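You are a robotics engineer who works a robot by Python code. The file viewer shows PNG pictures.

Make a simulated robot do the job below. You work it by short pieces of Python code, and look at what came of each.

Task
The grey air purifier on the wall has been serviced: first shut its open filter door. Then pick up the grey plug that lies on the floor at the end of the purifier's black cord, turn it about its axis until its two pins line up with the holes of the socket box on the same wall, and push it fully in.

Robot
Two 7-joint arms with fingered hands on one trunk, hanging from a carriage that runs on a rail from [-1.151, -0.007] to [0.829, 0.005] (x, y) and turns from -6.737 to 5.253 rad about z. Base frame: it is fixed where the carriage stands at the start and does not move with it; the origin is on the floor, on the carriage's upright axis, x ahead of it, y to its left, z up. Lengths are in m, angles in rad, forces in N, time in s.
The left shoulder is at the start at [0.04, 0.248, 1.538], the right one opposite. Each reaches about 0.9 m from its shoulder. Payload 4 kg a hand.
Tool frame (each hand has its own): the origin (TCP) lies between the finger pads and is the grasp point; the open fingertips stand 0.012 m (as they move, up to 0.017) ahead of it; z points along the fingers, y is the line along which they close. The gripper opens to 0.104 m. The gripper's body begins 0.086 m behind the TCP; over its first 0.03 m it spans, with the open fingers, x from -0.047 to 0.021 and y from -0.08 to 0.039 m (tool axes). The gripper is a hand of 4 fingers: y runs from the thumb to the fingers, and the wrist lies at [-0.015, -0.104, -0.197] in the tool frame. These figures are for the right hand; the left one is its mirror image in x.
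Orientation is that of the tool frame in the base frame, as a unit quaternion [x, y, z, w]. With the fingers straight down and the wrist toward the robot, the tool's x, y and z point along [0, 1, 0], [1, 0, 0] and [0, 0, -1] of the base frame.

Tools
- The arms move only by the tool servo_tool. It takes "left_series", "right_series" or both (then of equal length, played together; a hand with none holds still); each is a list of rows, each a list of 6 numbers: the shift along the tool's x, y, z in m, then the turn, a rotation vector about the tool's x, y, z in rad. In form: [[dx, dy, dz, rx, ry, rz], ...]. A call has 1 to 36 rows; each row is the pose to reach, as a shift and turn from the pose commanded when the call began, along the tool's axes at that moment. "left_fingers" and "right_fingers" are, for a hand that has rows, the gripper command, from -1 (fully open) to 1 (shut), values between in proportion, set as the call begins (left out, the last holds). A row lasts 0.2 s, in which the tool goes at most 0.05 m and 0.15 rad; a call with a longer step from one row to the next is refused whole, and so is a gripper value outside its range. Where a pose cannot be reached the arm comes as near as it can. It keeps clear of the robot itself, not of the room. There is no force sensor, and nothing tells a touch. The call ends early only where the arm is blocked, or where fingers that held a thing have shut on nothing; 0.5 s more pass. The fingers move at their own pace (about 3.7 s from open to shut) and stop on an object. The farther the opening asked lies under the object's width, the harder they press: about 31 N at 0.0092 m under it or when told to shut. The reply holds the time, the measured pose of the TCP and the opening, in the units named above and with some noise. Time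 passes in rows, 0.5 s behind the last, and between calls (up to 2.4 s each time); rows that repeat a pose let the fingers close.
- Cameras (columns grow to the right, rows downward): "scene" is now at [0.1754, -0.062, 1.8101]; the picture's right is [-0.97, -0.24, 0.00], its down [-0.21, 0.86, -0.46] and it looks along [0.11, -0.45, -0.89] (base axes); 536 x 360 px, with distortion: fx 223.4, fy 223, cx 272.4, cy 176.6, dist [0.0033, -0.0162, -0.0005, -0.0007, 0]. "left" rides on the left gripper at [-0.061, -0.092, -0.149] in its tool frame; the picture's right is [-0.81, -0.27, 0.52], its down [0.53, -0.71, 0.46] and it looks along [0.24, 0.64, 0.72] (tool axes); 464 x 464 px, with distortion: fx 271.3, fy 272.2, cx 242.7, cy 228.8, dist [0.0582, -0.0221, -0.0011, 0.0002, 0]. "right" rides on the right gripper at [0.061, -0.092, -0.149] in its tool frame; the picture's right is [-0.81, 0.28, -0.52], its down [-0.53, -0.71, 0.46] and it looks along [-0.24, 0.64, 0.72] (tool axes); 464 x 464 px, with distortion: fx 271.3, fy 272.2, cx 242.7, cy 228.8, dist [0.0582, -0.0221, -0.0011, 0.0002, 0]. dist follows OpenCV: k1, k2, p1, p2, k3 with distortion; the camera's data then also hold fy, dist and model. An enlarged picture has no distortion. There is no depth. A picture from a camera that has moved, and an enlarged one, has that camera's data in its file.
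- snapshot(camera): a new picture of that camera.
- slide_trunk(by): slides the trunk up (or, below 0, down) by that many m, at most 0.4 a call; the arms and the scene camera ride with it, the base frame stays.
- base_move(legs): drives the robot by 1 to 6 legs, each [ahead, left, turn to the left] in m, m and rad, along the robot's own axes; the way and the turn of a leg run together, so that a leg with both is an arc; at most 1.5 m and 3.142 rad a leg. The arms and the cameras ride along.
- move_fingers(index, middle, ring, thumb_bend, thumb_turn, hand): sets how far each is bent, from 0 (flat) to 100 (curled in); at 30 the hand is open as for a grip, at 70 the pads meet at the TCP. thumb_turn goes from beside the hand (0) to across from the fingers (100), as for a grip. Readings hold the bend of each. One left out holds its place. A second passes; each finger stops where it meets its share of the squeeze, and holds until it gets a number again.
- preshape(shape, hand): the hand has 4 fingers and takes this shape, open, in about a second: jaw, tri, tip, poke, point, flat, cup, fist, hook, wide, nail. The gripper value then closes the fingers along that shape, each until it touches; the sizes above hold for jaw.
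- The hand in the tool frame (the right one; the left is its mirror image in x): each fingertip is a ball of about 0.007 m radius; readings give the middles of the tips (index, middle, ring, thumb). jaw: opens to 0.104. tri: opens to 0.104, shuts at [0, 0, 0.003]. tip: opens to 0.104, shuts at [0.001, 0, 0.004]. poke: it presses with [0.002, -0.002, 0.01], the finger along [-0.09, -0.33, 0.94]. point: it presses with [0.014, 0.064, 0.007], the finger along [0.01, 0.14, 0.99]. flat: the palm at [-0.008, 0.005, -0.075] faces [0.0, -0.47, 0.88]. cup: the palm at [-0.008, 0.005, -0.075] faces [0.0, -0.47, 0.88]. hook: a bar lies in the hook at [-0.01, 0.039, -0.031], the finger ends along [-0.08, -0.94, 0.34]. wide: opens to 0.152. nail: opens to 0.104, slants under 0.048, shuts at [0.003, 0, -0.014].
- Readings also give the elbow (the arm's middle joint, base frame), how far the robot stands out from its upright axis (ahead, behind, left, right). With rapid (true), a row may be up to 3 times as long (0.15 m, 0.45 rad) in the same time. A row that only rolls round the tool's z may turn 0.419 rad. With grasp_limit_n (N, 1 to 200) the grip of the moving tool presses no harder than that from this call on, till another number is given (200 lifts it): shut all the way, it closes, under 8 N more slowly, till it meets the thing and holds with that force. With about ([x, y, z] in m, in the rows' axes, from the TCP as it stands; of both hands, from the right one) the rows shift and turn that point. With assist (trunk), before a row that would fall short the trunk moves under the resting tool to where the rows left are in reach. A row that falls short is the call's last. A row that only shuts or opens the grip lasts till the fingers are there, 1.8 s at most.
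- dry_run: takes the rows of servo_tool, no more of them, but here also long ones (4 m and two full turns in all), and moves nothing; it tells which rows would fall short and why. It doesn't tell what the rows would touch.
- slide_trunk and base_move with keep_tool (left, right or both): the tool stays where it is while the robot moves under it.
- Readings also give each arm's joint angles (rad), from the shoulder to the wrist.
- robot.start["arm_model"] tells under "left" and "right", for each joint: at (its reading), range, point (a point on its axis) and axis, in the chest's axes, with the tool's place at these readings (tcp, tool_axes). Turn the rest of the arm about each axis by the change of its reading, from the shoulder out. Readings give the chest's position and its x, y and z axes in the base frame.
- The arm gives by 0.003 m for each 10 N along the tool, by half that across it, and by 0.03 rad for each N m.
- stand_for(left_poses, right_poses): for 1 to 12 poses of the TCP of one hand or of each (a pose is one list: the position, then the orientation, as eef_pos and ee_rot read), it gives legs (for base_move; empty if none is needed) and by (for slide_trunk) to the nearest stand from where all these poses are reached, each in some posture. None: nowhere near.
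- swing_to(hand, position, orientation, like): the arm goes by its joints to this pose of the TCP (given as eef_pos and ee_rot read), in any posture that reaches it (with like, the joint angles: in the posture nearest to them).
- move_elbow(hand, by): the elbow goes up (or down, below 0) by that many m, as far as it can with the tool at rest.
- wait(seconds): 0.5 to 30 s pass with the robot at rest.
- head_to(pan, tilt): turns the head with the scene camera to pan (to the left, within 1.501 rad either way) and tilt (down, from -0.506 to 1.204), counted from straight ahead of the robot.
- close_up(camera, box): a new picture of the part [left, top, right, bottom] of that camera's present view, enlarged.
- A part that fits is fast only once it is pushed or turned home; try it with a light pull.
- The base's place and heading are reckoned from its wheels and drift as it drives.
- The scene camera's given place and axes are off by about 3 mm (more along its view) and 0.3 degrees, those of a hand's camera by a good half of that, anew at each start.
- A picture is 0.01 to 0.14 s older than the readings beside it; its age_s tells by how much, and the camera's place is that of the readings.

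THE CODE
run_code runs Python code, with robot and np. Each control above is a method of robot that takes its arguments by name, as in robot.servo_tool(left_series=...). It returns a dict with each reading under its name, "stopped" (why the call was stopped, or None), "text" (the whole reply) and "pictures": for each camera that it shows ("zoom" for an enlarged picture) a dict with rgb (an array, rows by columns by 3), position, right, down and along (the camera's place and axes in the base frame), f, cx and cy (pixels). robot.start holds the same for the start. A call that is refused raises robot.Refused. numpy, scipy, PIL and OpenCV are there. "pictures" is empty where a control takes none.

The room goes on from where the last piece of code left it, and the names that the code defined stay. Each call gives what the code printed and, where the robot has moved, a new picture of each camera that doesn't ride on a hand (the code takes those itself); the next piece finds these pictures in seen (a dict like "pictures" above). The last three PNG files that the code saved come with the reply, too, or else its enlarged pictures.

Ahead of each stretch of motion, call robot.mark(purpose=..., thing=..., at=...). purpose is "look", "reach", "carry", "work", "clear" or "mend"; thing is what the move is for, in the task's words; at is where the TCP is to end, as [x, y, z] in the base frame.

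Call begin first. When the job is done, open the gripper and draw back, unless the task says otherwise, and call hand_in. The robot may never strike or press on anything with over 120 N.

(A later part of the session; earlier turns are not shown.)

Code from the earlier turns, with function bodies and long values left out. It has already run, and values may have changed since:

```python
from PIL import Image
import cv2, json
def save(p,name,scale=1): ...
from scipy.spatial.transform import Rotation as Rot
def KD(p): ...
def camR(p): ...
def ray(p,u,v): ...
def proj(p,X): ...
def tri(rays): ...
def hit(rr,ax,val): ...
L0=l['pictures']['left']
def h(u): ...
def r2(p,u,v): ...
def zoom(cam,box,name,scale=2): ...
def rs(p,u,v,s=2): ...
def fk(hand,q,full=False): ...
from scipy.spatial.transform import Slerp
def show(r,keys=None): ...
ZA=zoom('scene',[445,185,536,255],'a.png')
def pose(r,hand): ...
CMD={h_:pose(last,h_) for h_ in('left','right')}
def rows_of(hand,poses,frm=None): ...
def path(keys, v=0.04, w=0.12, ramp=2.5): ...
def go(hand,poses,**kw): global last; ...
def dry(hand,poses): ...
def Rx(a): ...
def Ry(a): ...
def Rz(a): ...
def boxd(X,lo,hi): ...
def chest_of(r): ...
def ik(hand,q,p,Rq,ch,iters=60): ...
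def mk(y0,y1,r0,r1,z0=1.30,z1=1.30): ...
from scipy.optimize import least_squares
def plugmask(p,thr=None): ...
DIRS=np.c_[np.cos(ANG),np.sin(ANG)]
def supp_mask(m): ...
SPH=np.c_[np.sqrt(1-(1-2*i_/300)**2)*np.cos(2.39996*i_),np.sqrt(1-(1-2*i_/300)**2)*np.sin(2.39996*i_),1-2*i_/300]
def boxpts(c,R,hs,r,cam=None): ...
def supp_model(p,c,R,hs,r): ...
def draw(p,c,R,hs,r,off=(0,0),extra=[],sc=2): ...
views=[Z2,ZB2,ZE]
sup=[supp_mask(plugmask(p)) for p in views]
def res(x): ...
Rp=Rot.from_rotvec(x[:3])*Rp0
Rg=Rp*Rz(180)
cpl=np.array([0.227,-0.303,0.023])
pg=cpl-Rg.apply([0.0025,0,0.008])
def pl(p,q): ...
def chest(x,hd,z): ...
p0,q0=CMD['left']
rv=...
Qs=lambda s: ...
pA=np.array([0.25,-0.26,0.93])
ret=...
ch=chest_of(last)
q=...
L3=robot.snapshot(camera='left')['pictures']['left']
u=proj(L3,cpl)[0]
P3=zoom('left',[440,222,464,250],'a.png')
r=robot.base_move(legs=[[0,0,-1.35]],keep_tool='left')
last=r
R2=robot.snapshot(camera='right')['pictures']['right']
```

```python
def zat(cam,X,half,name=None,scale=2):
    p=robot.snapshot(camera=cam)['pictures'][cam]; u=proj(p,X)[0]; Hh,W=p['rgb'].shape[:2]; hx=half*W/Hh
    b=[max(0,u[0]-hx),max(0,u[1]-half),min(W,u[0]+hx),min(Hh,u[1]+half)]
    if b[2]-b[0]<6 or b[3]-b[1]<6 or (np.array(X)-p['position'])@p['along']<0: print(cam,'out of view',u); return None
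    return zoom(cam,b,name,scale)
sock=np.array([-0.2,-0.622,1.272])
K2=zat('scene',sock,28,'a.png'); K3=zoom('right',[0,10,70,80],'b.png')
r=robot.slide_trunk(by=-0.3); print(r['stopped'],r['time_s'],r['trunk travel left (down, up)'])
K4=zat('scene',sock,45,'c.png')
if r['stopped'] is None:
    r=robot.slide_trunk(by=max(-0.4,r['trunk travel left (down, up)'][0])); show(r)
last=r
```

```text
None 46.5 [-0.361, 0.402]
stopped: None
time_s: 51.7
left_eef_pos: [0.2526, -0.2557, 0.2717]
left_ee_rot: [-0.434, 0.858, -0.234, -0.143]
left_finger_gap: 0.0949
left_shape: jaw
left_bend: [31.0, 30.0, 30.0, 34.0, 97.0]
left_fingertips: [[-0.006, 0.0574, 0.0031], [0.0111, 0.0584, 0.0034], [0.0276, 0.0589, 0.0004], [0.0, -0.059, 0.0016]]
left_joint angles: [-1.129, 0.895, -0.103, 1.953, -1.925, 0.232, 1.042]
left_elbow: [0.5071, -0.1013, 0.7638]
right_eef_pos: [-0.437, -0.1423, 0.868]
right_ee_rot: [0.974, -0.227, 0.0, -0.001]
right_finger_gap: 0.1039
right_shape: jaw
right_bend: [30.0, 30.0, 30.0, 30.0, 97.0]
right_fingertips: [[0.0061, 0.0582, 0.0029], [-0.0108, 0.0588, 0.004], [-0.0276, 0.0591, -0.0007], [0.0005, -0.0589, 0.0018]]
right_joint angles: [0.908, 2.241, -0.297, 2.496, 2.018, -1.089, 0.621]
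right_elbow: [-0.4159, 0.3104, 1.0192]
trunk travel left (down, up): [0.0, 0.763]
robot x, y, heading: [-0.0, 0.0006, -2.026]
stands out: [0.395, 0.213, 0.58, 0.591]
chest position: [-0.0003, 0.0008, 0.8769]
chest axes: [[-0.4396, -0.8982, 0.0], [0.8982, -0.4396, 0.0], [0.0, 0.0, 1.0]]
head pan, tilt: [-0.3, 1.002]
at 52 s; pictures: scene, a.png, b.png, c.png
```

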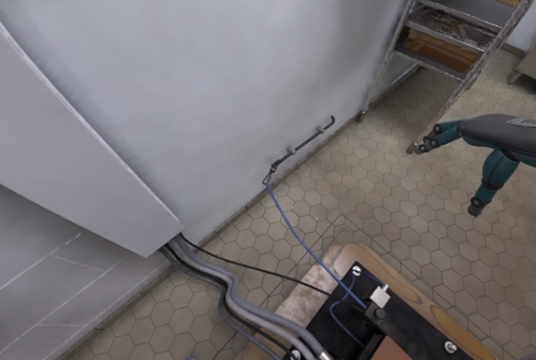

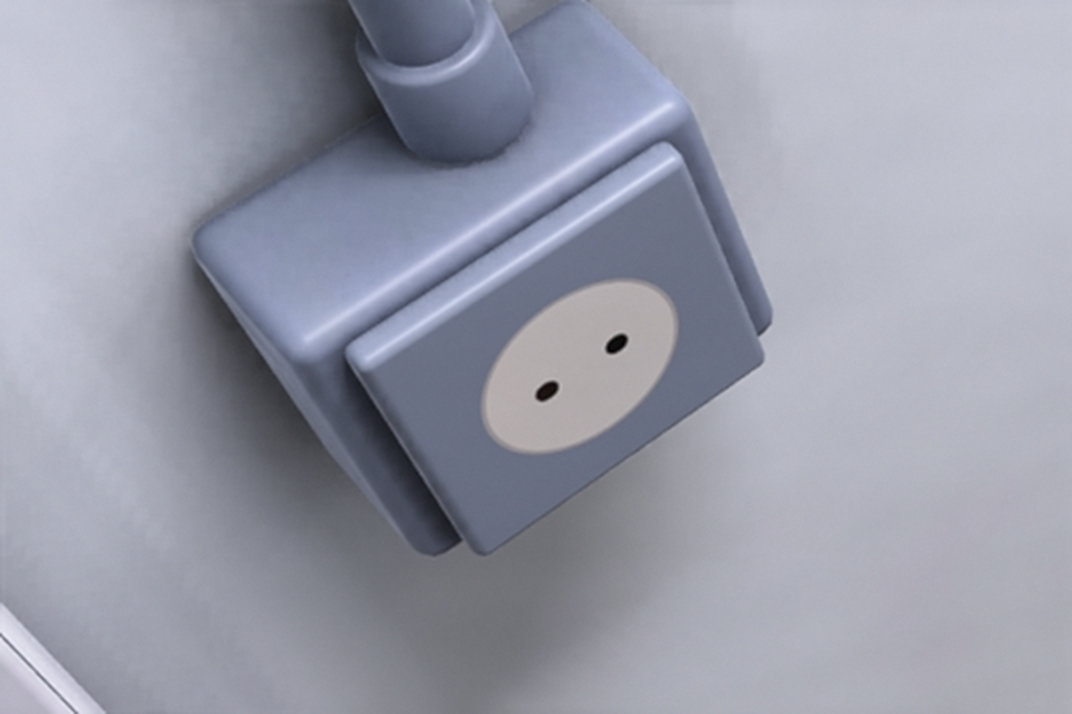

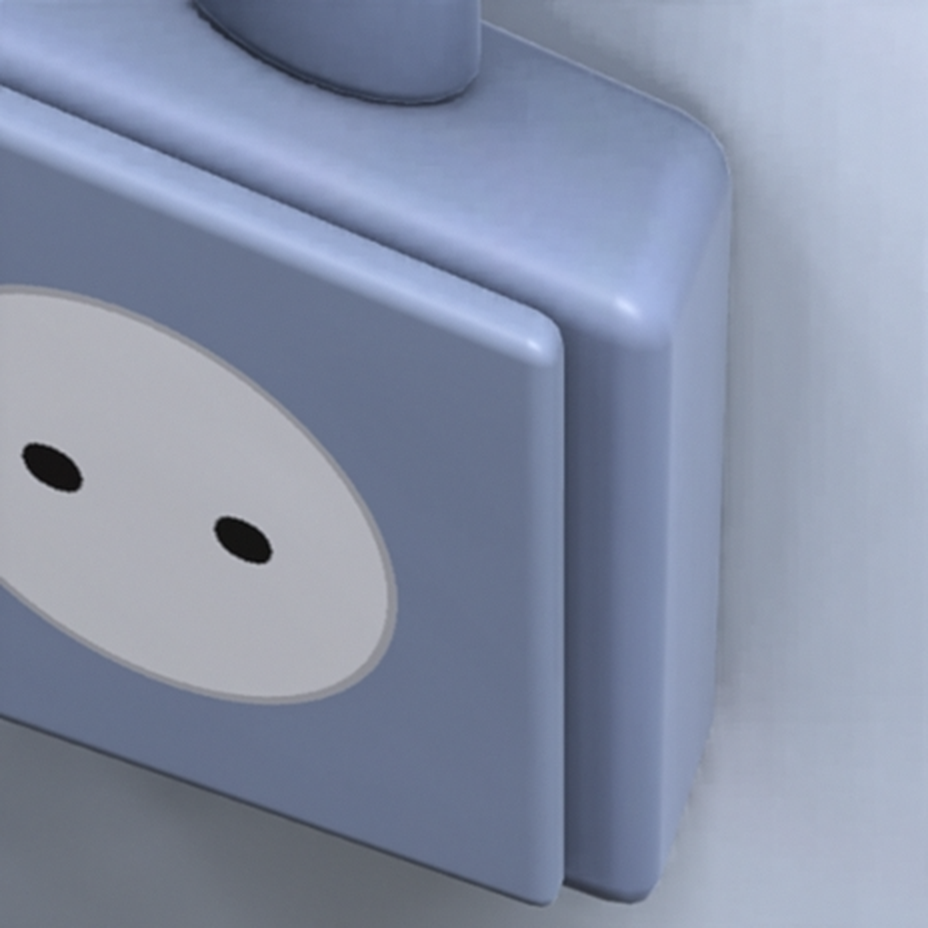

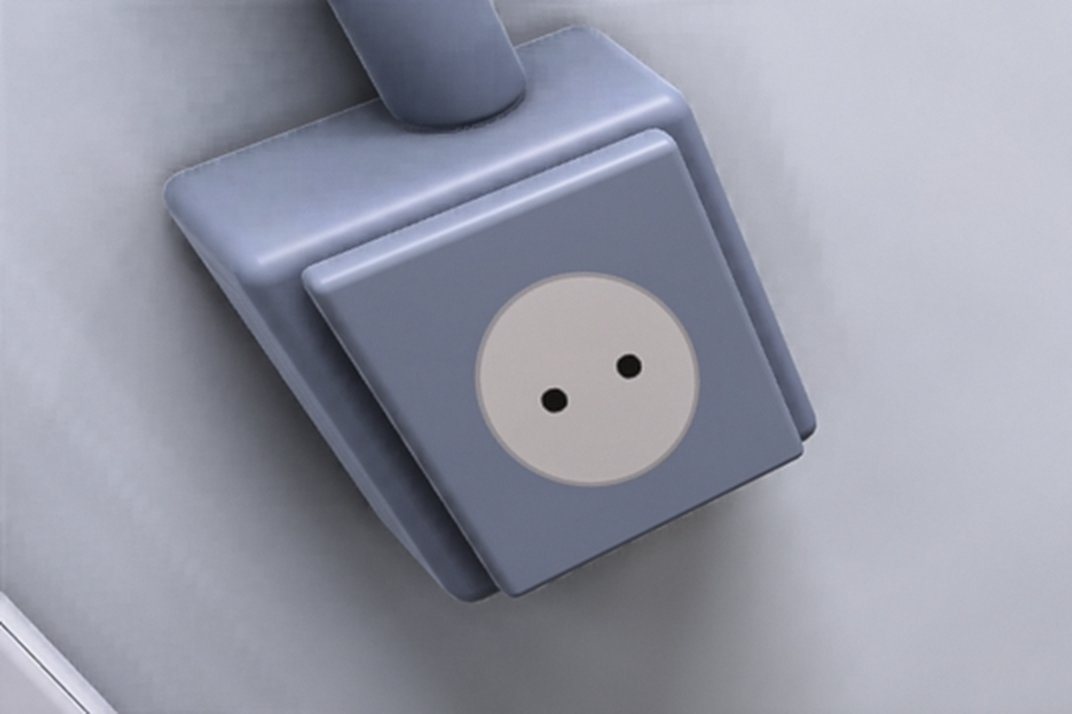

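```python
CMD={h_:pose(last,h_) for h_ in('left','right')}
A=tri([rs(ZA,459,427),rs(K2,547,391),rs(K3,52,467),rs(K4,554,400)]);B=tri([rs(ZA,541,465),rs(K2,616,343),rs(K3,243,539),rs(K4,629,366)])
print(A,B,A[0]-B[0],np.linalg.norm(A[0]-B[0]))
A=tri([rs(K2,547,391),rs(K3,52,467),rs(K4,554,400)]);B=tri([rs(K2,616,343),rs(K3,243,539),rs(K4,629,366)])
print(A,B,A[0]-B[0],np.linalg.norm(A[0]-B[0]))
L4=robot.snapshot(camera='left')['pictures']['left']; save(L4,'a.png',2)
P4=zat('left',cpl,32,'b.png')
```

```text
(array([-0.1937, -0.615 ,  1.27  ]), array([0.004 , 0.0037, 0.0039, 0.0028])) (array([-0.2127, -0.6156,  1.2698]), array([0.004 , 0.0037, 0.0039, 0.0028])) [0.019  0.0005 0.0002] 0.019041147770248235
(array([-0.1943, -0.6068,  1.2757]), array([0.0028, 0.0023, 0.0018])) (array([-0.2131, -0.6075,  1.2754]), array([0.0028, 0.0023, 0.0018])) [0.0188 0.0007 0.0003] 0.018784866070269014
at 54 s; pictures: a.png, b.png
```

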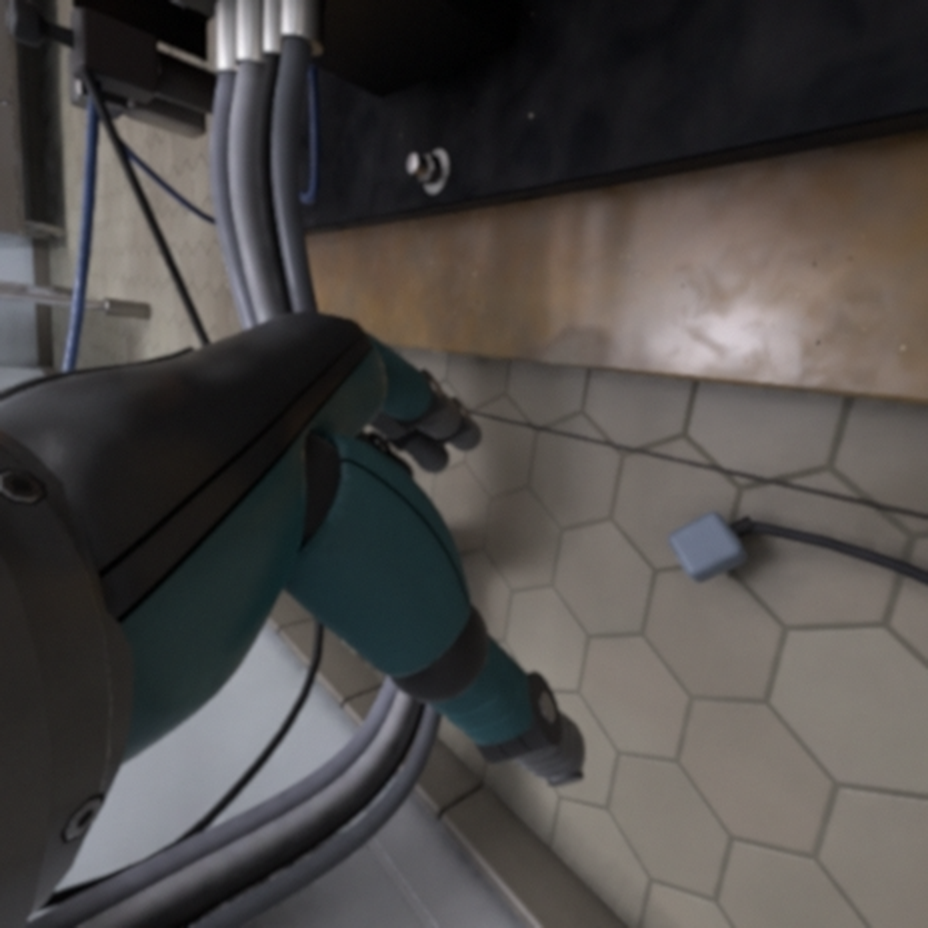

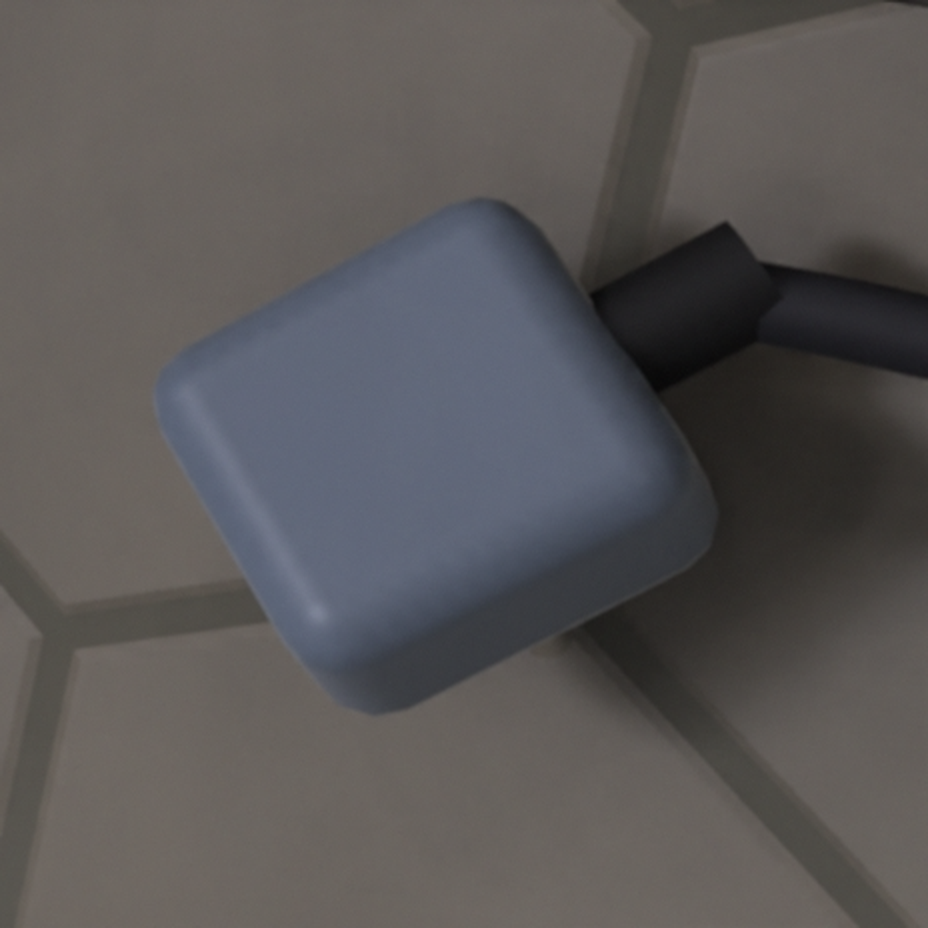

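```python
def sdist(p,pts,c,R,hs,r):
    U=proj(p,boxpts(c,R,hs,r,p)); from scipy.spatial import ConvexHull
    eq=ConvexHull(U).equations; return (pts@eq[:,:2].T+eq[:,2]).max(1)
def P2(l,s=2): return (np.array(l,float)+.5)/s-.5
e4=P2([(156,400),(165,368),(190,347),(300,288),(440,212),(480,197),(520,215),(545,245),(590,302),(665,400),(705,470),(718,515),(700,558),(640,592),(500,664),(420,703),(375,715),(335,700),(305,665),(265,600),(200,495),(165,432)])
e3=P2([(264,470),(272,420),(300,394),(420,328),(570,250),(620,235),(670,252),(750,322),(845,403),(885,450),(893,480),(883,550),(850,583),(750,635),(580,722),(525,739),(475,720),(400,655),(300,562),(268,515)])
hs=np.array([0.02,0.018,0.012]); rr=0.006
def res(x):
    R=Rot.from_rotvec(x[:3])*Rp; c=x[3:6]
    return np.concatenate([sdist(P4,e4,c,R,hs,rr),sdist(P3,e3-x[6:8],c,R,hs,rr)]+[supp_model(p,c,R,hs,rr)+DIRS@x[8+2*i:10+2*i]-sup[i] for i,p in enumerate(views)]+[x[6:]*0.02])
o=least_squares(res,np.r_[0,0,0,cpl,np.zeros(8)],x_scale=np.r_[[.1]*3,[.002]*3,[5]*8])
x=o.x; Rp1=Rot.from_rotvec(x[:3])*Rp; cp1=x[3:6]; print(x,o.fun[:42].round(1)); print(Rp1.as_matrix())
ex=[cp1+Rp1.apply([0,0.0095,z]) for z in(0.012,0.025,0.031)]
Image.fromarray(draw(P4,cp1,Rp1,hs,rr,extra=ex)).save('a.png')
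print('floor pt',tri([rs(P3,768,68),rs(P4,675,25)]),hit(rs(P4,675,25),2,0),hit(rs(P3,768,68),2,0))
r=robot.preshape(shape='tri',hand='left'); last=r; print(r['time_s'],r['left_fingertips'],r['left_bend'],r['left_finger_gap'])
```

```text
[  0.0076  -0.0002   0.0022   0.2238  -0.3034   0.0239  -9.3673   3.0098  -5.7649 -10.304    6.4329 -20.5759  -9.054  -13.0464] [-0.   0.7  0.6  0.1 -0.1  1.  -2.  -2.5 -0.2  2.8  1.5  0.3  0.3  0.4  0.4 -0.5  0.1  0.8  0.3 -0.8  0.5 -0.4 -0.8 -0.6  0.2  0.8 -0.5 -0.5 -2.
 -1.1  1.1 -1.5 -1.3 -0.1  0.6  0.4 -0.6 -0.9 -3.  -0.4  1.5 -1.6]
[[ 0.5899  0.806  -0.0478]
 [ 0.6736 -0.5239 -0.5214]
 [-0.4453  0.2754 -0.852 ]]
floor pt (array([ 0.2232, -0.2635, -0.0119]), array([0., 0.])) [ 0.2275 -0.2611  0.    ] [ 0.2248 -0.2627  0.    ]
57.1 [[-0.0082, 0.0578, 0.0028], [0.0089, 0.059, 0.0033], [0.0251, -0.0061, -0.0499], [0.0, -0.059, 0.0016]] [31.0, 30.0, 92.0, 34.0, 97.0] 0.0952
at 57 s; pictures: scene, a.png
```

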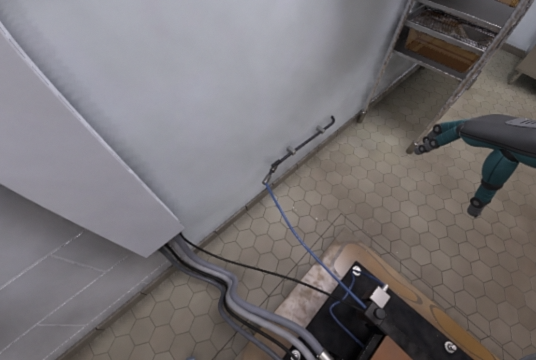

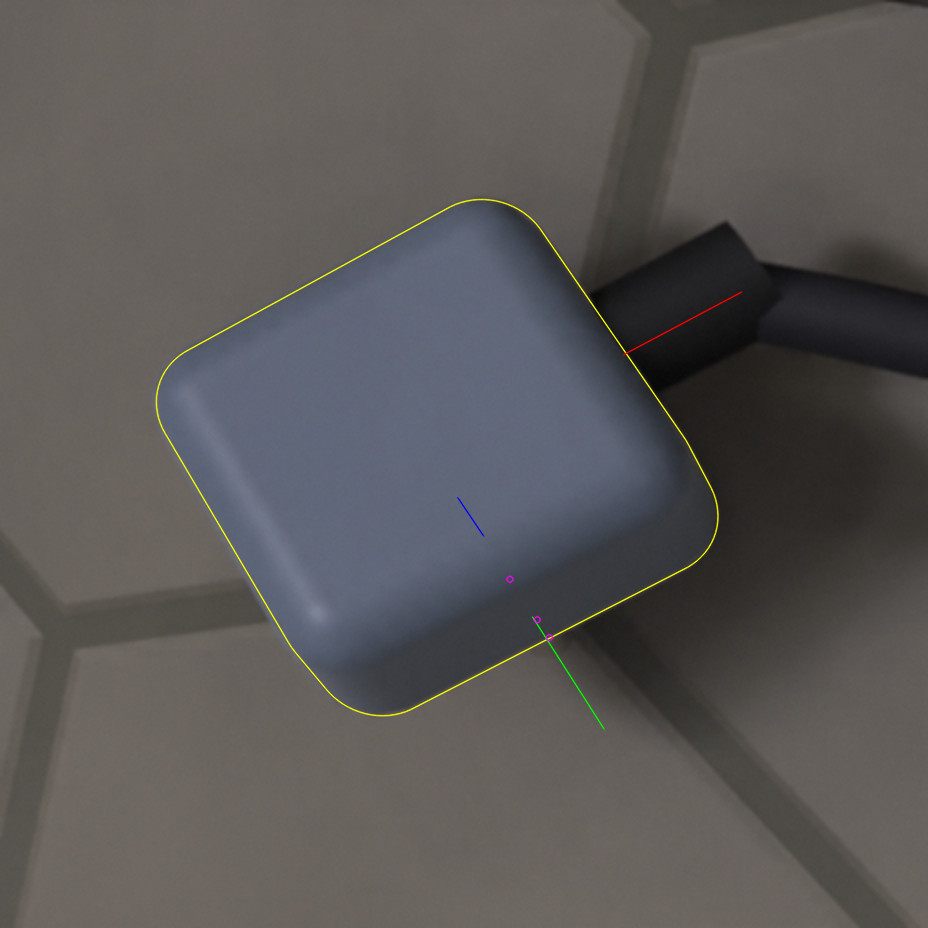

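```python
Rg=Rp1*Rz(180); cp1=cp1+np.array([0.002,0.0015,0.004]); pg=cp1-Rg.apply([0,0,0.008]); pre=pg-Rg.apply([0,0,0.05])
pp=path([CMD['left'],(pg-Rg.apply([0,0,0.095])+[0.003,-0.005,0.01],Rg),(pre,Rg)],v=0.028,ramp=3)
d=dry('left',pp+[(pg,Rg),(pg+Rg.apply([0,0,0.006]),Rg)])
if d['text'].startswith('every row'):
    robot.mark(purpose='reach',thing='grey plug',at=[float(x) for x in pg])
    go('left',pp,left_fingers=-0.12); print(last['left_fingertips'])
    L5=robot.snapshot(camera='left')['pictures']['left']; save(L5,'a.png',2)
    P5=zat('left',cp1,55,'b.png')
```

```text
every row is in reach
left fingertips at the last pose, as now bent (base frame): [[0.185, -0.266, 0.006], [0.174, -0.277, 0.013], [0.22, -0.292, 0.088], [0.274, -0.332, 0.042]]
t 61.7 stopped None pos [ 0.229  -0.2714  0.0759] err [ 0.0004  0.0003 -0.0015] rot err [-0.0028 -0.0007  0.0039] gap 0.0577 q [-0.485, 0.45, -0.319, 1.066, -1.326, 0.417, 0.073] elbow [0.3758, -0.0998, 0.6008] chest [-0.0003, 0.0009, 0.8771]
{"left joints allow a turn about the tool's z of": [3.316, -1.222]}
[[-0.0088, 0.0354, 0.0044], [0.0087, 0.0354, 0.0036], [0.025, -0.0071, -0.0552], [-0.0001, -0.0376, 0.0027]]
at 62 s; pictures: scene, a.png, b.png
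```

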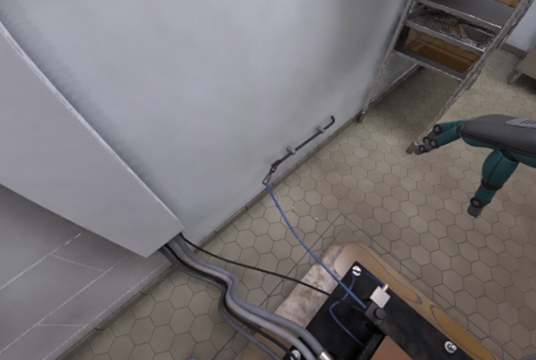

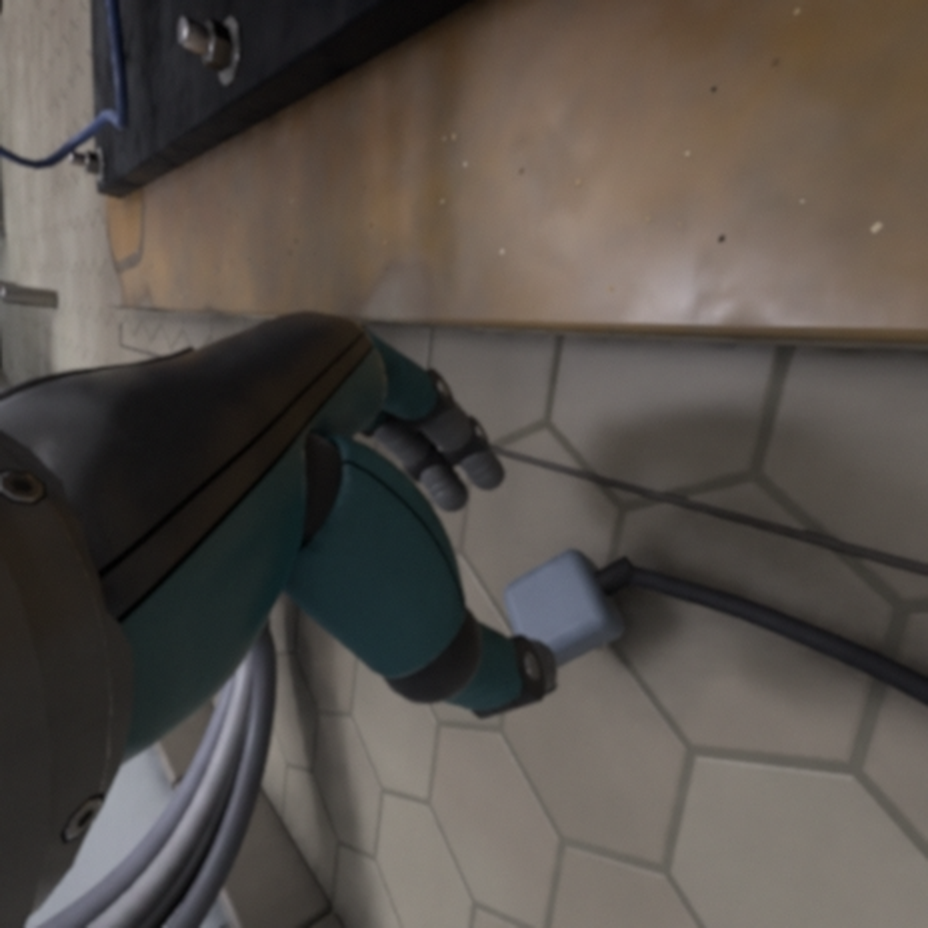

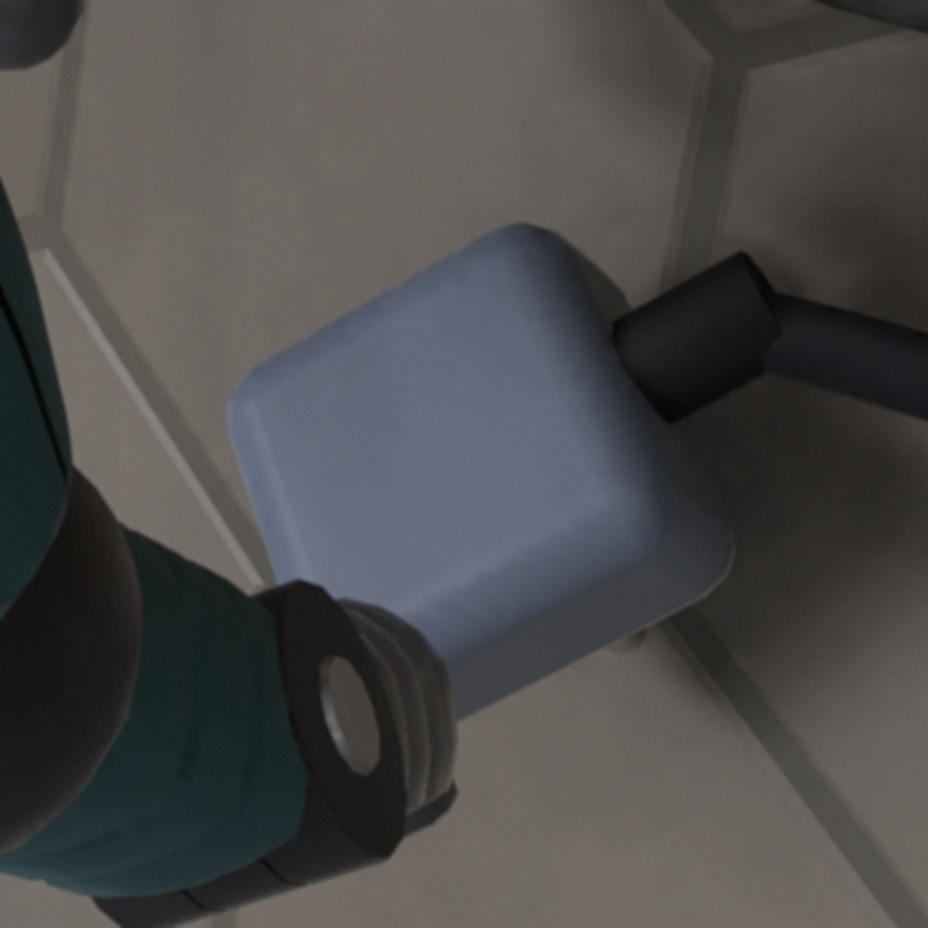

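```python
e5=P2([(228,412),(238,385),(262,363),(370,301),(485,236),(520,222),(552,233),(590,263),(622,298),(735,545),(728,572),(700,598),(600,649),(470,713),(270,570),(250,500),(233,445)])
def res(x):
    R=Rot.from_rotvec(x[:3])*Rp1; c=x[3:6]; s=x[6]
    return np.concatenate([sdist(P5,e5,c,R,hs*s,rr),sdist(P4,e4,c+x[7:10],R,hs*s,rr),sdist(P3,e3-x[10:12],c,R,hs*s,rr),x[7:10]/0.001,x[10:]*0.02])
o=least_squares(res,np.r_[0,0,0,cp1,1,np.zeros(5)],x_scale=np.r_[[.1]*3,[.002]*3,.01,[.002]*3,5,5])
x=o.x; Rp2=Rot.from_rotvec(x[:3])*Rp1; cp2=x[3:6]; print(x,o.fun.round(1)); print(Rp2.as_matrix())
print('floor pt',tri([rs(P5,728,50),rs(P4,675,25)]),hit(rs(P4,675,25),2,0),hit(rs(P5,728,50),2,0))
print('floor pt',tri([rs(P5,47,235),rs(P4,58,628)]),hit(rs(P4,58,628),2,0),hit(rs(P5,47,235),2,0))
pt,qt=pose(last,'left'); print('plug in tool',qt.inv().apply(cp2-pt),np.degrees((qt.inv()*Rp2*Rz(180)).as_rotvec()))
ex=[cp2+Rp2.apply([0,0.0095,z]) for z in(0.012,0.025,0.031)]
Image.fromarray(draw(P5,cp2,Rp2,hs*x[6],rr,extra=ex)).save('a.png')
F5=zat('left',pt+qt.apply([0,0.005,0.003]),75)
im=cv2.resize(F5['rgb'].astype(np.uint8),None,fx=2,fy=2,interpolation=cv2.INTER_CUBIC)
for t in last['left_fingertips']:
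    U=(proj(F5,pt+qt.apply(t)+0.007*SPH)+.5)*2-.5; cv2.polylines(im,[cv2.convexHull((U*16).astype(np.int32))],True,(255,255,0),1,cv2.LINE_AA,4)
Image.fromarray(im).save('b.png')
```

```text
[ -0.0517  -0.0267   0.028    0.2274  -0.3018   0.0291   0.9874  -0.0015   0.0002   0.0003 -28.6541   4.2537] [ 0.  -0.2 -0.   0.  -0.4  0.5 -1.2  0.3 -0.1  1.6  1.4  0.1 -0.4 -1.9  1.3  0.2 -0.  -0.2  0.3  0.2 -0.2 -0.3  1.2 -1.8 -2.4 -0.5  1.8  1.3  0.3
  0.2  0.1  0.2 -0.8 -0.4  0.   0.5 -0.5  0.6 -0.5 -0.3 -0.5  0.3  1.  -0.2  1.   0.4 -0.2  0.1 -2.   0.3 -0.2  0.8  0.6 -0.4  0.5 -0.8  0.6  0.6
 -1.3 -1.5  0.2  0.3 -0.6  0.1]
[[ 0.5833  0.8122 -0.0101]
 [ 0.6665 -0.4857 -0.5656]
 [-0.4643  0.3232 -0.8246]]
floor pt (array([ 0.2259, -0.2625, -0.0049]), array([0.0004, 0.0004])) [ 0.2275 -0.2611  0.    ] [ 0.2289 -0.2614  0.    ]
floor pt (array([ 0.2125, -0.2948,  0.0747]), array([0.0188, 0.0188])) [ 0.1793 -0.3452  0.    ] [ 0.1331 -0.3185  0.    ]
plug in tool [ 0.0005 -0.0015  0.0558] [ 3.2709  1.1024 -0.2659]
at 62 s; pictures: a.png, b.png
```

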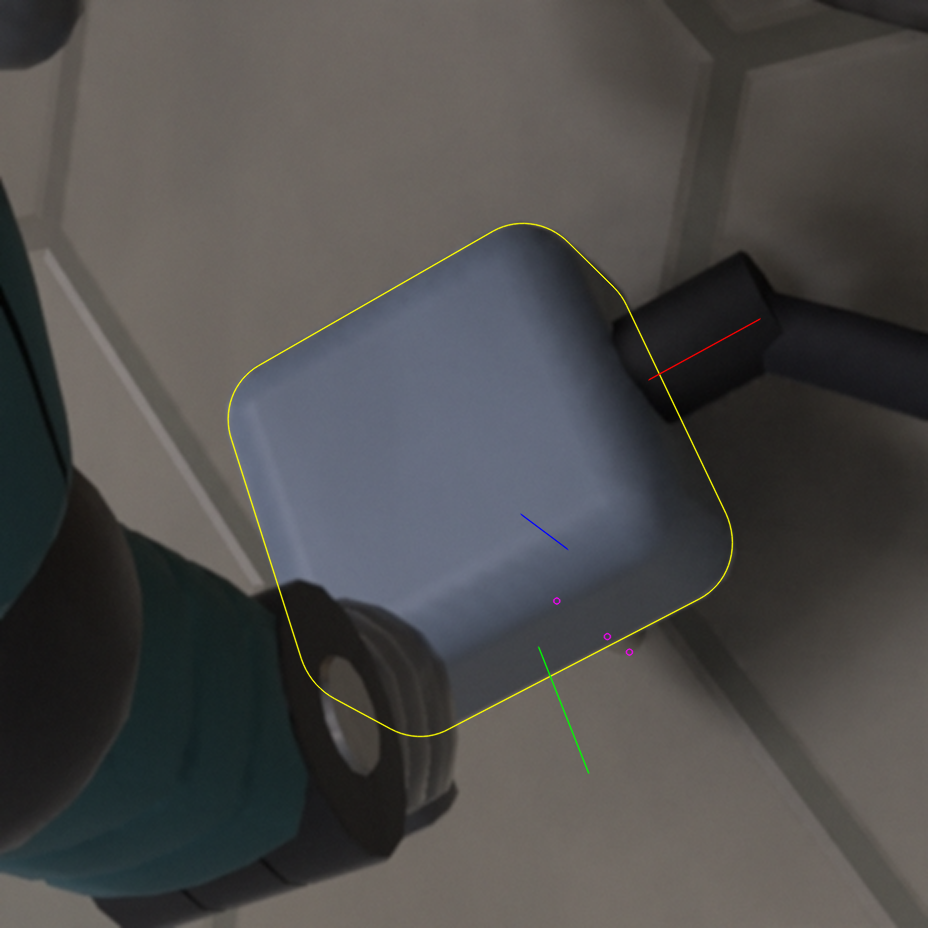

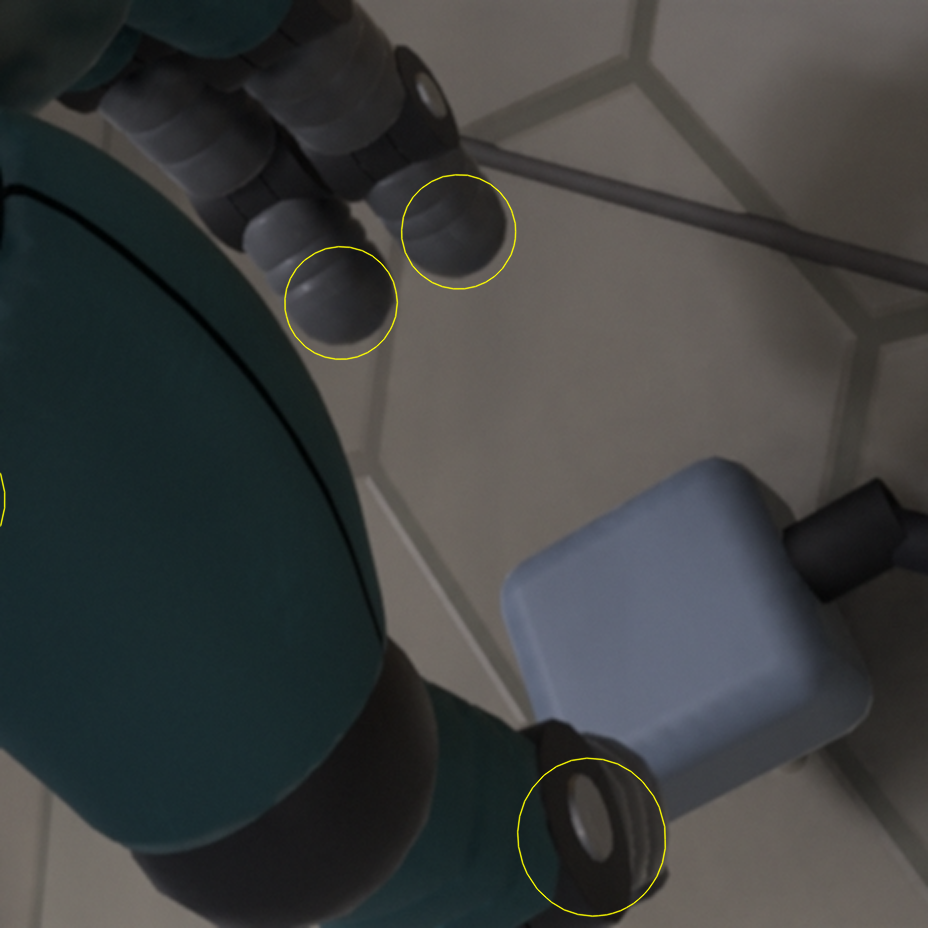

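```python
Rp3=Slerp([0,1],Rot.concatenate([Rp1,Rp2]))(0.6); Rg=Rp3*Rz(180)
cp3=cp2+[-0.0008,-0.0004,-0.0008]; pg=cp3-Rg.apply([0,-0.001,0.005])
print('index tip z',(pg+Rg.apply([-0.0088,0.0354,0.0044]))[2])
pp=path([CMD['left'],(pg,Rg)],v=0.012,ramp=3)
d=dry('left',pp)
if d['text'].startswith('every row'):
    go('left',pp); pt,qt=pose(last,'left')
    P6=zat('left',cp3,75)
    Image.fromarray(draw(P6,cp2,Rp2,hs*0.9874,rr,extra=[pt+qt.apply([t[0],np.sign(t[1])*0.018,t[2]]) for t in last['left_fingertips']])).save('a.png')
    print('plug in tool',qt.inv().apply(cp2-pt))
```

```text
index tip z 0.013666407544890798
every row is in reach
left fingertips at the last pose, as now bent (base frame): [[0.203, -0.277, 0.012], [0.193, -0.288, 0.02], [0.219, -0.289, 0.09], [0.257, -0.319, 0.039]]
t 63.6 stopped None pos [ 0.2265 -0.2962  0.029 ] err [ 0.0006  0.0028 -0.0031] rot err [0.0004 0.0013 0.0029] gap 0.0577 q [-0.26, 0.293, -0.201, 0.648, -1.22, 0.525, -0.271] elbow [0.3082, -0.1375, 0.5687] chest [-0.0002, 0.0006, 0.8771]
{"left joints allow a turn about the tool's z of": [2.094, -0.349]}
plug in tool [ 0.0033 -0.0035  0.003 ]
at 64 s; pictures: scene, a.png
```

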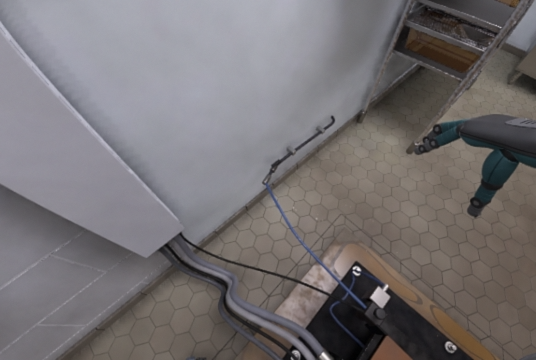

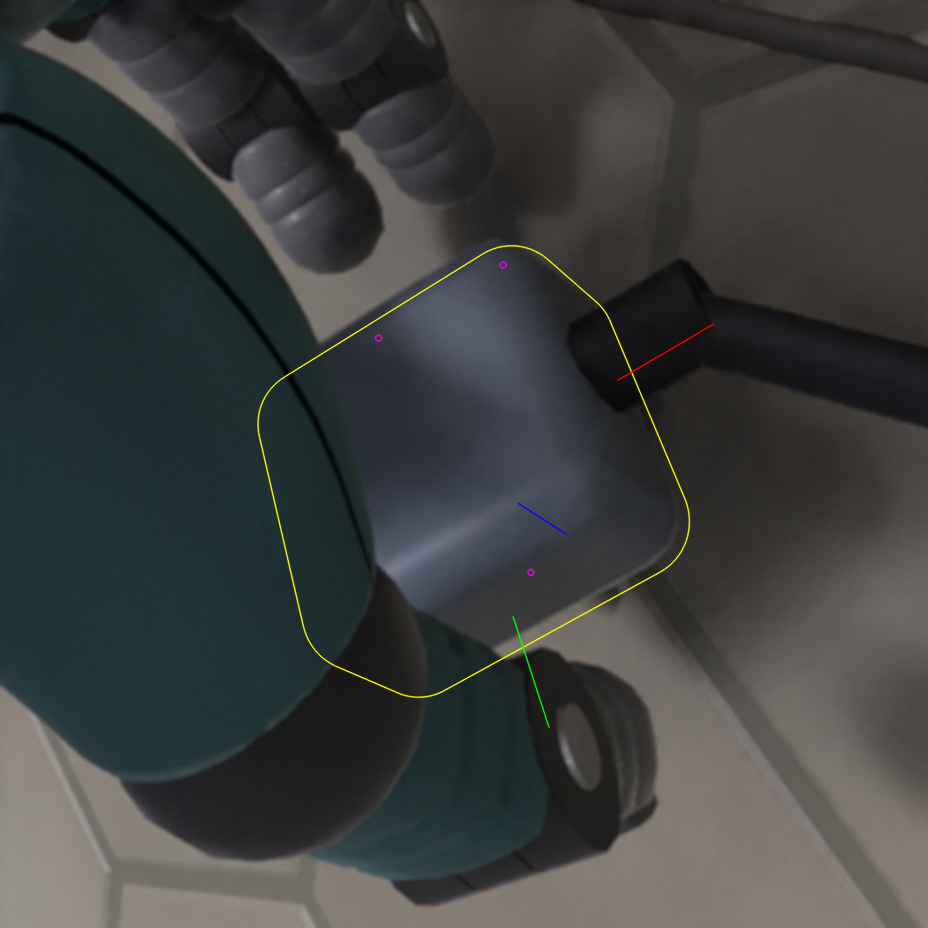

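```python
print(last['pictures'].keys())
sn=robot.snapshot(camera='left'); print(sn['text'], sn['pictures']['left']['position'], P6['position'])
if 'left' in last['pictures']:
    c=last['pictures']['left']; CT=qt.inv().apply(c['position']-pt); CR=qt.inv().as_matrix()@camR(c); print(CT,CR,c['position'])
for i in range(4): 
    c=robot.snapshot(camera='left')['pictures']['left']; print(c['position'],c['along'],qt.inv().apply(c['position']-pt))
a=P6['rgb'].astype(float); a=np.clip(a/130,0,1)**0.6*255
Image.fromarray(a.astype(np.uint8)).resize((928,928),Image.LANCZOS).save('a.png')
```

```text
dict_keys([])
taken [ 0.3411 -0.2204  0.1548] [ 0.3411 -0.2204  0.1548]
[ 0.3411 -0.2204  0.1548] [-0.6854 -0.2369 -0.6884] [-0.0602 -0.0933 -0.1496]
[ 0.3411 -0.2204  0.1548] [-0.6854 -0.2369 -0.6884] [-0.0602 -0.0933 -0.1496]
[ 0.3411 -0.2204  0.1548] [-0.6854 -0.2369 -0.6884] [-0.0602 -0.0933 -0.1496]
[ 0.3411 -0.2204  0.1548] [-0.6854 -0.2369 -0.6884] [-0.0602 -0.0933 -0.1496]
at 64 s; pictures: a.png
```

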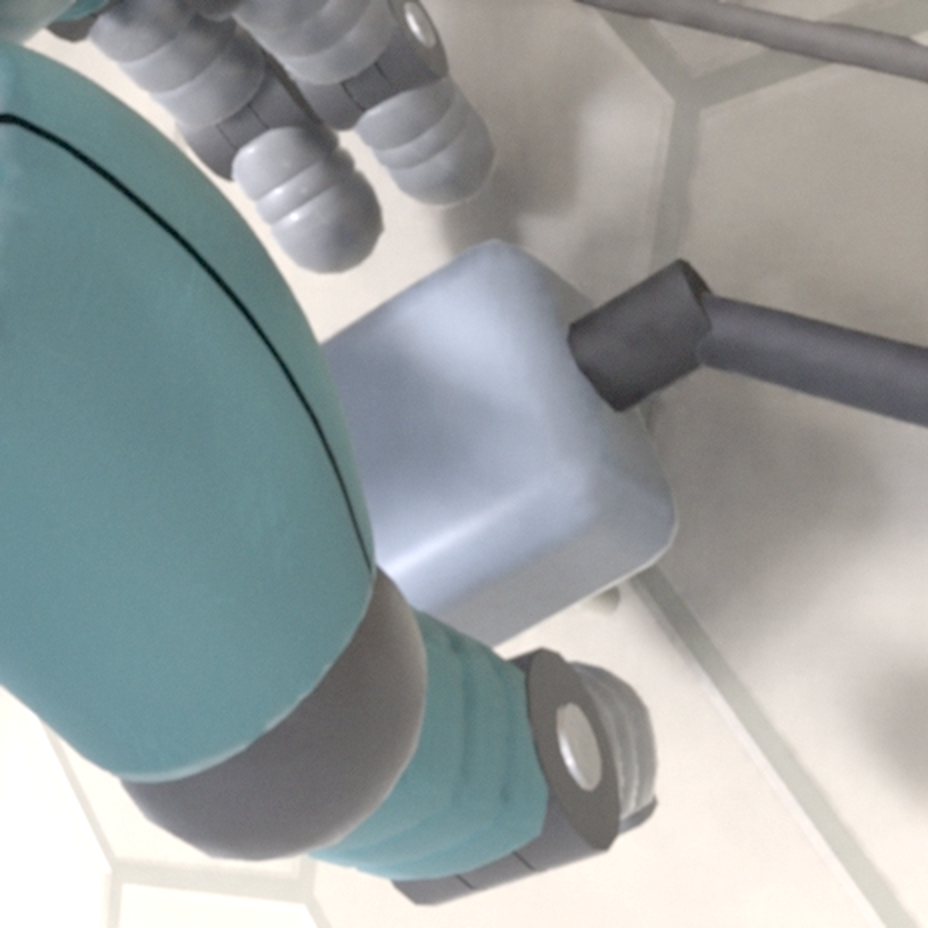

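```python
ps,qs=pose(robot.start,'left'); CT=qs.inv().apply(L0['position']-ps); CR=qs.inv()*Rot.from_matrix(camR(L0)); print(CT,CR.as_matrix().T)
def tool_from_cam(c):
    q=Rot.from_matrix(camR(c))*CR.inv(); return np.array(c['position'])-q.apply(CT),q
L6=robot.snapshot(camera='left')['pictures']['left']; pt6,qt6=tool_from_cam(L6); print('tool by cam',pt6,'read',pt,'cmd',CMD['left'][0])
print('prev',tool_from_cam(L5)[0],tool_from_cam(L4)[0])
e6=P2([(325,343),(400,297),(470,249),(497,240),(525,252),(560,280),(590,308),(650,438),(670,490),(678,522),(668,548),(630,576),(570,607),(500,644)])
def res(x):
    R=Rot.from_rotvec(x[:3])*Rp2; c=x[3:6]; s=x[6]
    return np.concatenate([sdist(P6,e6,c,R,hs*s,rr),sdist(P5,e5,c+x[12:15],R,hs*s,rr),sdist(P4,e4,c+x[7:10],R,hs*s,rr),sdist(P3,e3-x[10:12],c,R,hs*s,rr),x[7:10]/0.001,x[12:15]/0.0005,x[10:12]*0.02])
o=least_squares(res,np.r_[0,0,0,cp2,1,np.zeros(8)],x_scale=np.r_[[.1]*3,[.002]*3,.01,[.002]*3,5,5,[.002]*3])
x=o.x; Rp4=Rot.from_rotvec(x[:3])*Rp2; cp4=x[3:6]; print(x,o.fun.round(1))
print('plug in tool',qt6.inv().apply(cp4-pt6),np.degrees((qt6.inv()*Rp4*Rz(180)).as_rotvec()))
print('plug in cmd',Rg.inv().apply(cp4-pg))
```

```text
[-0.0609 -0.0914 -0.1484] [[-0.8104 -0.2754  0.5172]
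 [ 0.5329 -0.7134  0.455 ]
 [ 0.2437  0.6443  0.7249]]
tool by cam [ 0.2272 -0.2966  0.0311] read [ 0.2265 -0.2962  0.029 ] cmd [ 0.2259 -0.299   0.0321]
prev [ 0.2302 -0.2712  0.0765] [ 0.2544 -0.2542  0.2703]
[  0.0008   0.0054  -0.0009   0.2257  -0.302    0.0292   0.9887  -0.0001   0.0002  -0.0003 -17.969    5.2727   0.0014   0.      -0.0005] [-0.7 -1.   0.8  1.2 -1.4 -1.  -1.1  0.7 -0.1  1.   0.4 -0.1 -1.  -1.7 -0.  -0.2  0.1  0.  -0.5  0.5 -1.1  0.4  0.1  1.6  1.5  0.3 -0.2 -1.9  1.5
  0.2 -0.1 -0.3  0.3  0.2 -0.2 -0.4  1.1 -1.7 -2.3 -0.5  1.7  1.3  0.4  0.3  0.2  0.2 -0.8 -0.5  0.   0.5 -0.4  0.5 -0.7 -0.1 -0.3  0.5  1.  -0.3
  1.   0.4 -0.2  0.2 -1.9  0.4  0.1  0.9  0.6 -0.5  0.4 -0.7  0.7  0.6 -1.2 -0.1  0.2 -0.3  2.8  0.  -1.  -0.4  0.1]
plug in tool [ 0.0036 -0.001   0.0046] [ 1.3064  0.5262 -0.1865]
plug in cmd [ 0.0008 -0.0005  0.0042]
at 64 s; pictures: none, as the robot has not moved
```

```python
pg2=pg+Rg.apply([0.0025,0,0])
go('left',[(pg2,Rg)]*6,left_fingers=1.0); print(last['left_fingertips'],last['left_bend'])
def bright(p,name,top=None,g=0.7,sc=2):
    a=p['rgb'].astype(float); top=top or np.percentile(a,99.5); a=np.clip(a/top,0,1)**g*255
    im=Image.fromarray(a.astype(np.uint8)); im.resize((im.width*sc,im.height*sc),Image.LANCZOS).save(name)
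BOX=[180,210,330,360]
P7=zoom('left',BOX,None); bright(P7,'a.png')
```

```text
t 65.2 stopped None pos [ 0.2263 -0.2989  0.0307] err [ 0.0019  0.0017 -0.0026] rot err [0.0004 0.0013 0.0029] gap 0.0302 q [-0.26, 0.298, -0.208, 0.656, -1.225, 0.522, -0.255] elbow [0.3115, -0.1384, 0.5673] chest [-0.0002, 0.0007, 0.8771]
{"left joints allow a turn about the tool's z of": [2.094, -0.349]}
[[-0.009, 0.0198, 0.0039], [0.0088, 0.0211, 0.003], [0.0248, -0.0076, -0.0578], [-0.0002, -0.0238, 0.003]] [59.0, 59.0, 97.0, 57.0, 100.0]
at 65 s; pictures: scene, a.png
```

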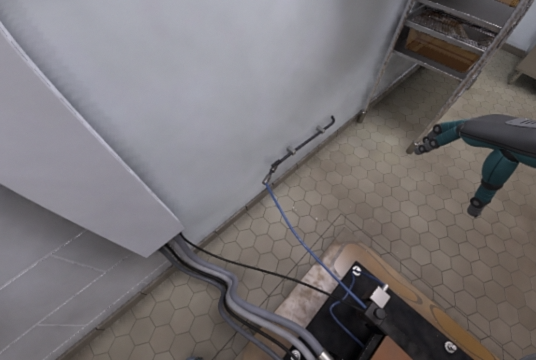

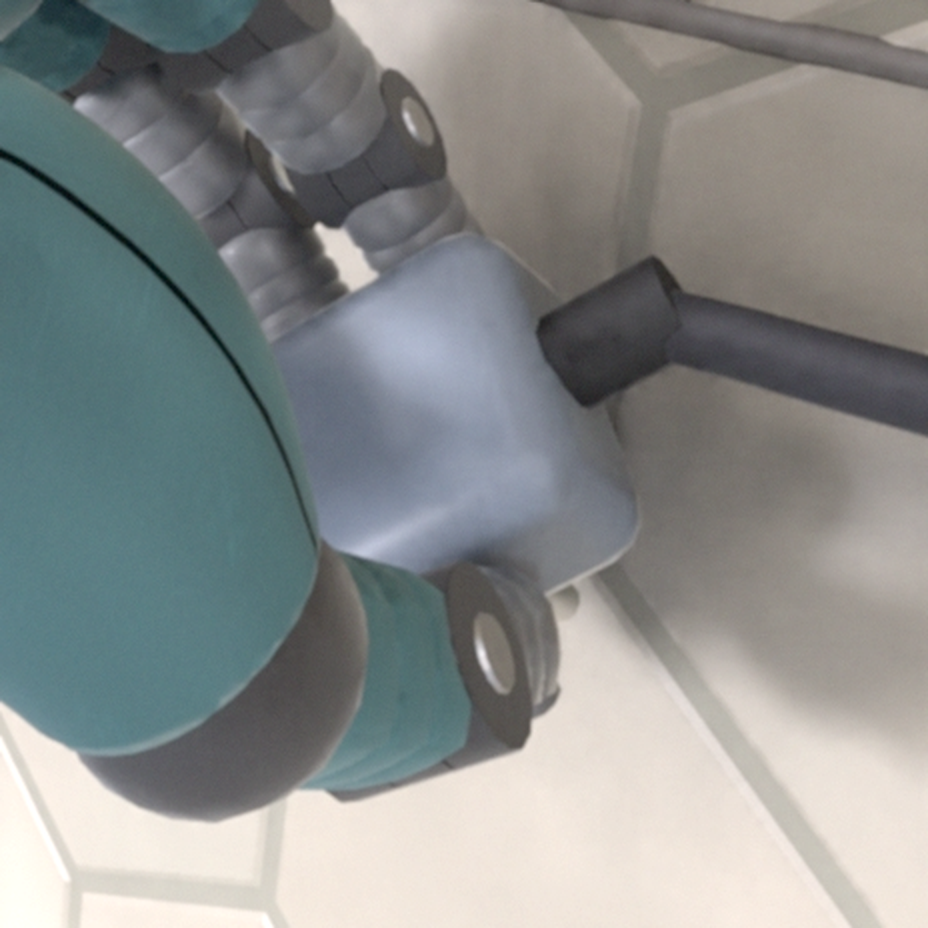

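```python
Ri=Rz(0.5)*Rot.from_matrix(np.array([[0,0,1],[-1,0,0],[0,-1,0.]]).T)
sock=np.array([-0.2035,-0.612,1.272]); pin=sock-Ri.apply([0,0,0.016])
p0,q0=CMD['left']; sl=Slerp([0,1],Rot.concatenate([q0,Ri]))
pB=np.array([-0.205,-0.485,1.272-0.72])
pp=path([(p0,q0),(p0+[0,0.004,0.06],q0),(np.array([0.20,-0.305,0.22]),sl(0.2)),(np.array([0.09,-0.36,0.41]),sl(0.55)),(pB,Ri)],v=0.032,w=0.1,ramp=5)
print(len(pp)); d=dry('left',pp+[(pin-[0,0.01,0.72],Ri)])
q=last['left_joint angles']; ch=chest_of(last)
for i,(p,Q) in enumerate(pp):
    q,e,pts=ik('left',q,p,Q,ch)
    if i%5==0 or i==len(pp)-1: print(i,q.round(2),round(e,4),pts[3].round(2),pts[5].round(2))
if d['text'].startswith('every row'):
    robot.mark(purpose='carry',thing='grey plug',at=[float(x) for x in pin+[0,0.025,0]])
    go('left',pp); print(last['left_fingertips'],last['left_bend'])
    P8=zoom('left',BOX,None); bright(P8,'a.png')
    Q8=zat('scene',pB+[0,-0.01,0],22,'b.png')
```

```text
29
every row is in reach
left fingertips at the last pose, as now bent (base frame): [[-0.222, -0.609, 0.541], [-0.223, -0.608, 0.559], [-0.196, -0.547, 0.575], [-0.178, -0.608, 0.55]]
0 [-0.3   0.33 -0.24  0.75 -1.25  0.49 -0.17] 0.0 [ 0.32 -0.13  0.57] [ 0.31 -0.25  0.24]
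5 [-0.68  0.61 -0.32  1.47 -1.37  0.23  0.27] 0.0 [ 0.43 -0.09  0.65] [ 0.31 -0.23  0.35]
10 [-0.98  0.71 -0.19  1.97 -1.37 -0.03  0.28] 0.0 [ 0.47 -0.06  0.71] [ 0.27 -0.21  0.46]
15 [-0.89  0.79 -0.33  2.24 -1.19 -0.36  0.07] 0.0 [ 0.48 -0.09  0.71] [ 0.19 -0.21  0.53]
20 [-0.49  0.58 -0.59  2.25 -1.04 -0.55 -0.27] 0.0 [ 0.4  -0.12  0.62] [ 0.07 -0.24  0.57]
25 [-0.15  0.21 -0.7   1.96 -1.21 -0.57 -0.32] 0.0 [ 0.26 -0.14  0.56] [-0.07 -0.28  0.57]
28 [-0.07  0.13 -0.72  1.84 -1.31 -0.56 -0.25] 0.0 [ 0.22 -0.15  0.55] [-0.1  -0.29  0.57]
t 71.5 stopped None pos [-0.2024 -0.4831  0.5511] err [ 0.0026  0.0019 -0.0009] rot err [ 0.007   0.001  -0.0057] gap 0.0236 q [-0.007, 0.209, -0.801, 1.845, -1.269, -0.653, -0.195] elbow [0.2379, -0.1833, 0.5533] chest [0.0, 0.0004, 0.8772]
{"left joints allow a turn about the tool's z of": [2.269, -1.745]}
[[-0.0083, 0.0198, 0.0034], [0.009, 0.0211, 0.004], [0.0251, -0.0035, -0.0649], [0.0014, -0.0239, 0.0023]] [60.0, 60.0, 100.0, 58.0, 100.0]
at 72 s; pictures: scene, a.png, b.png
```

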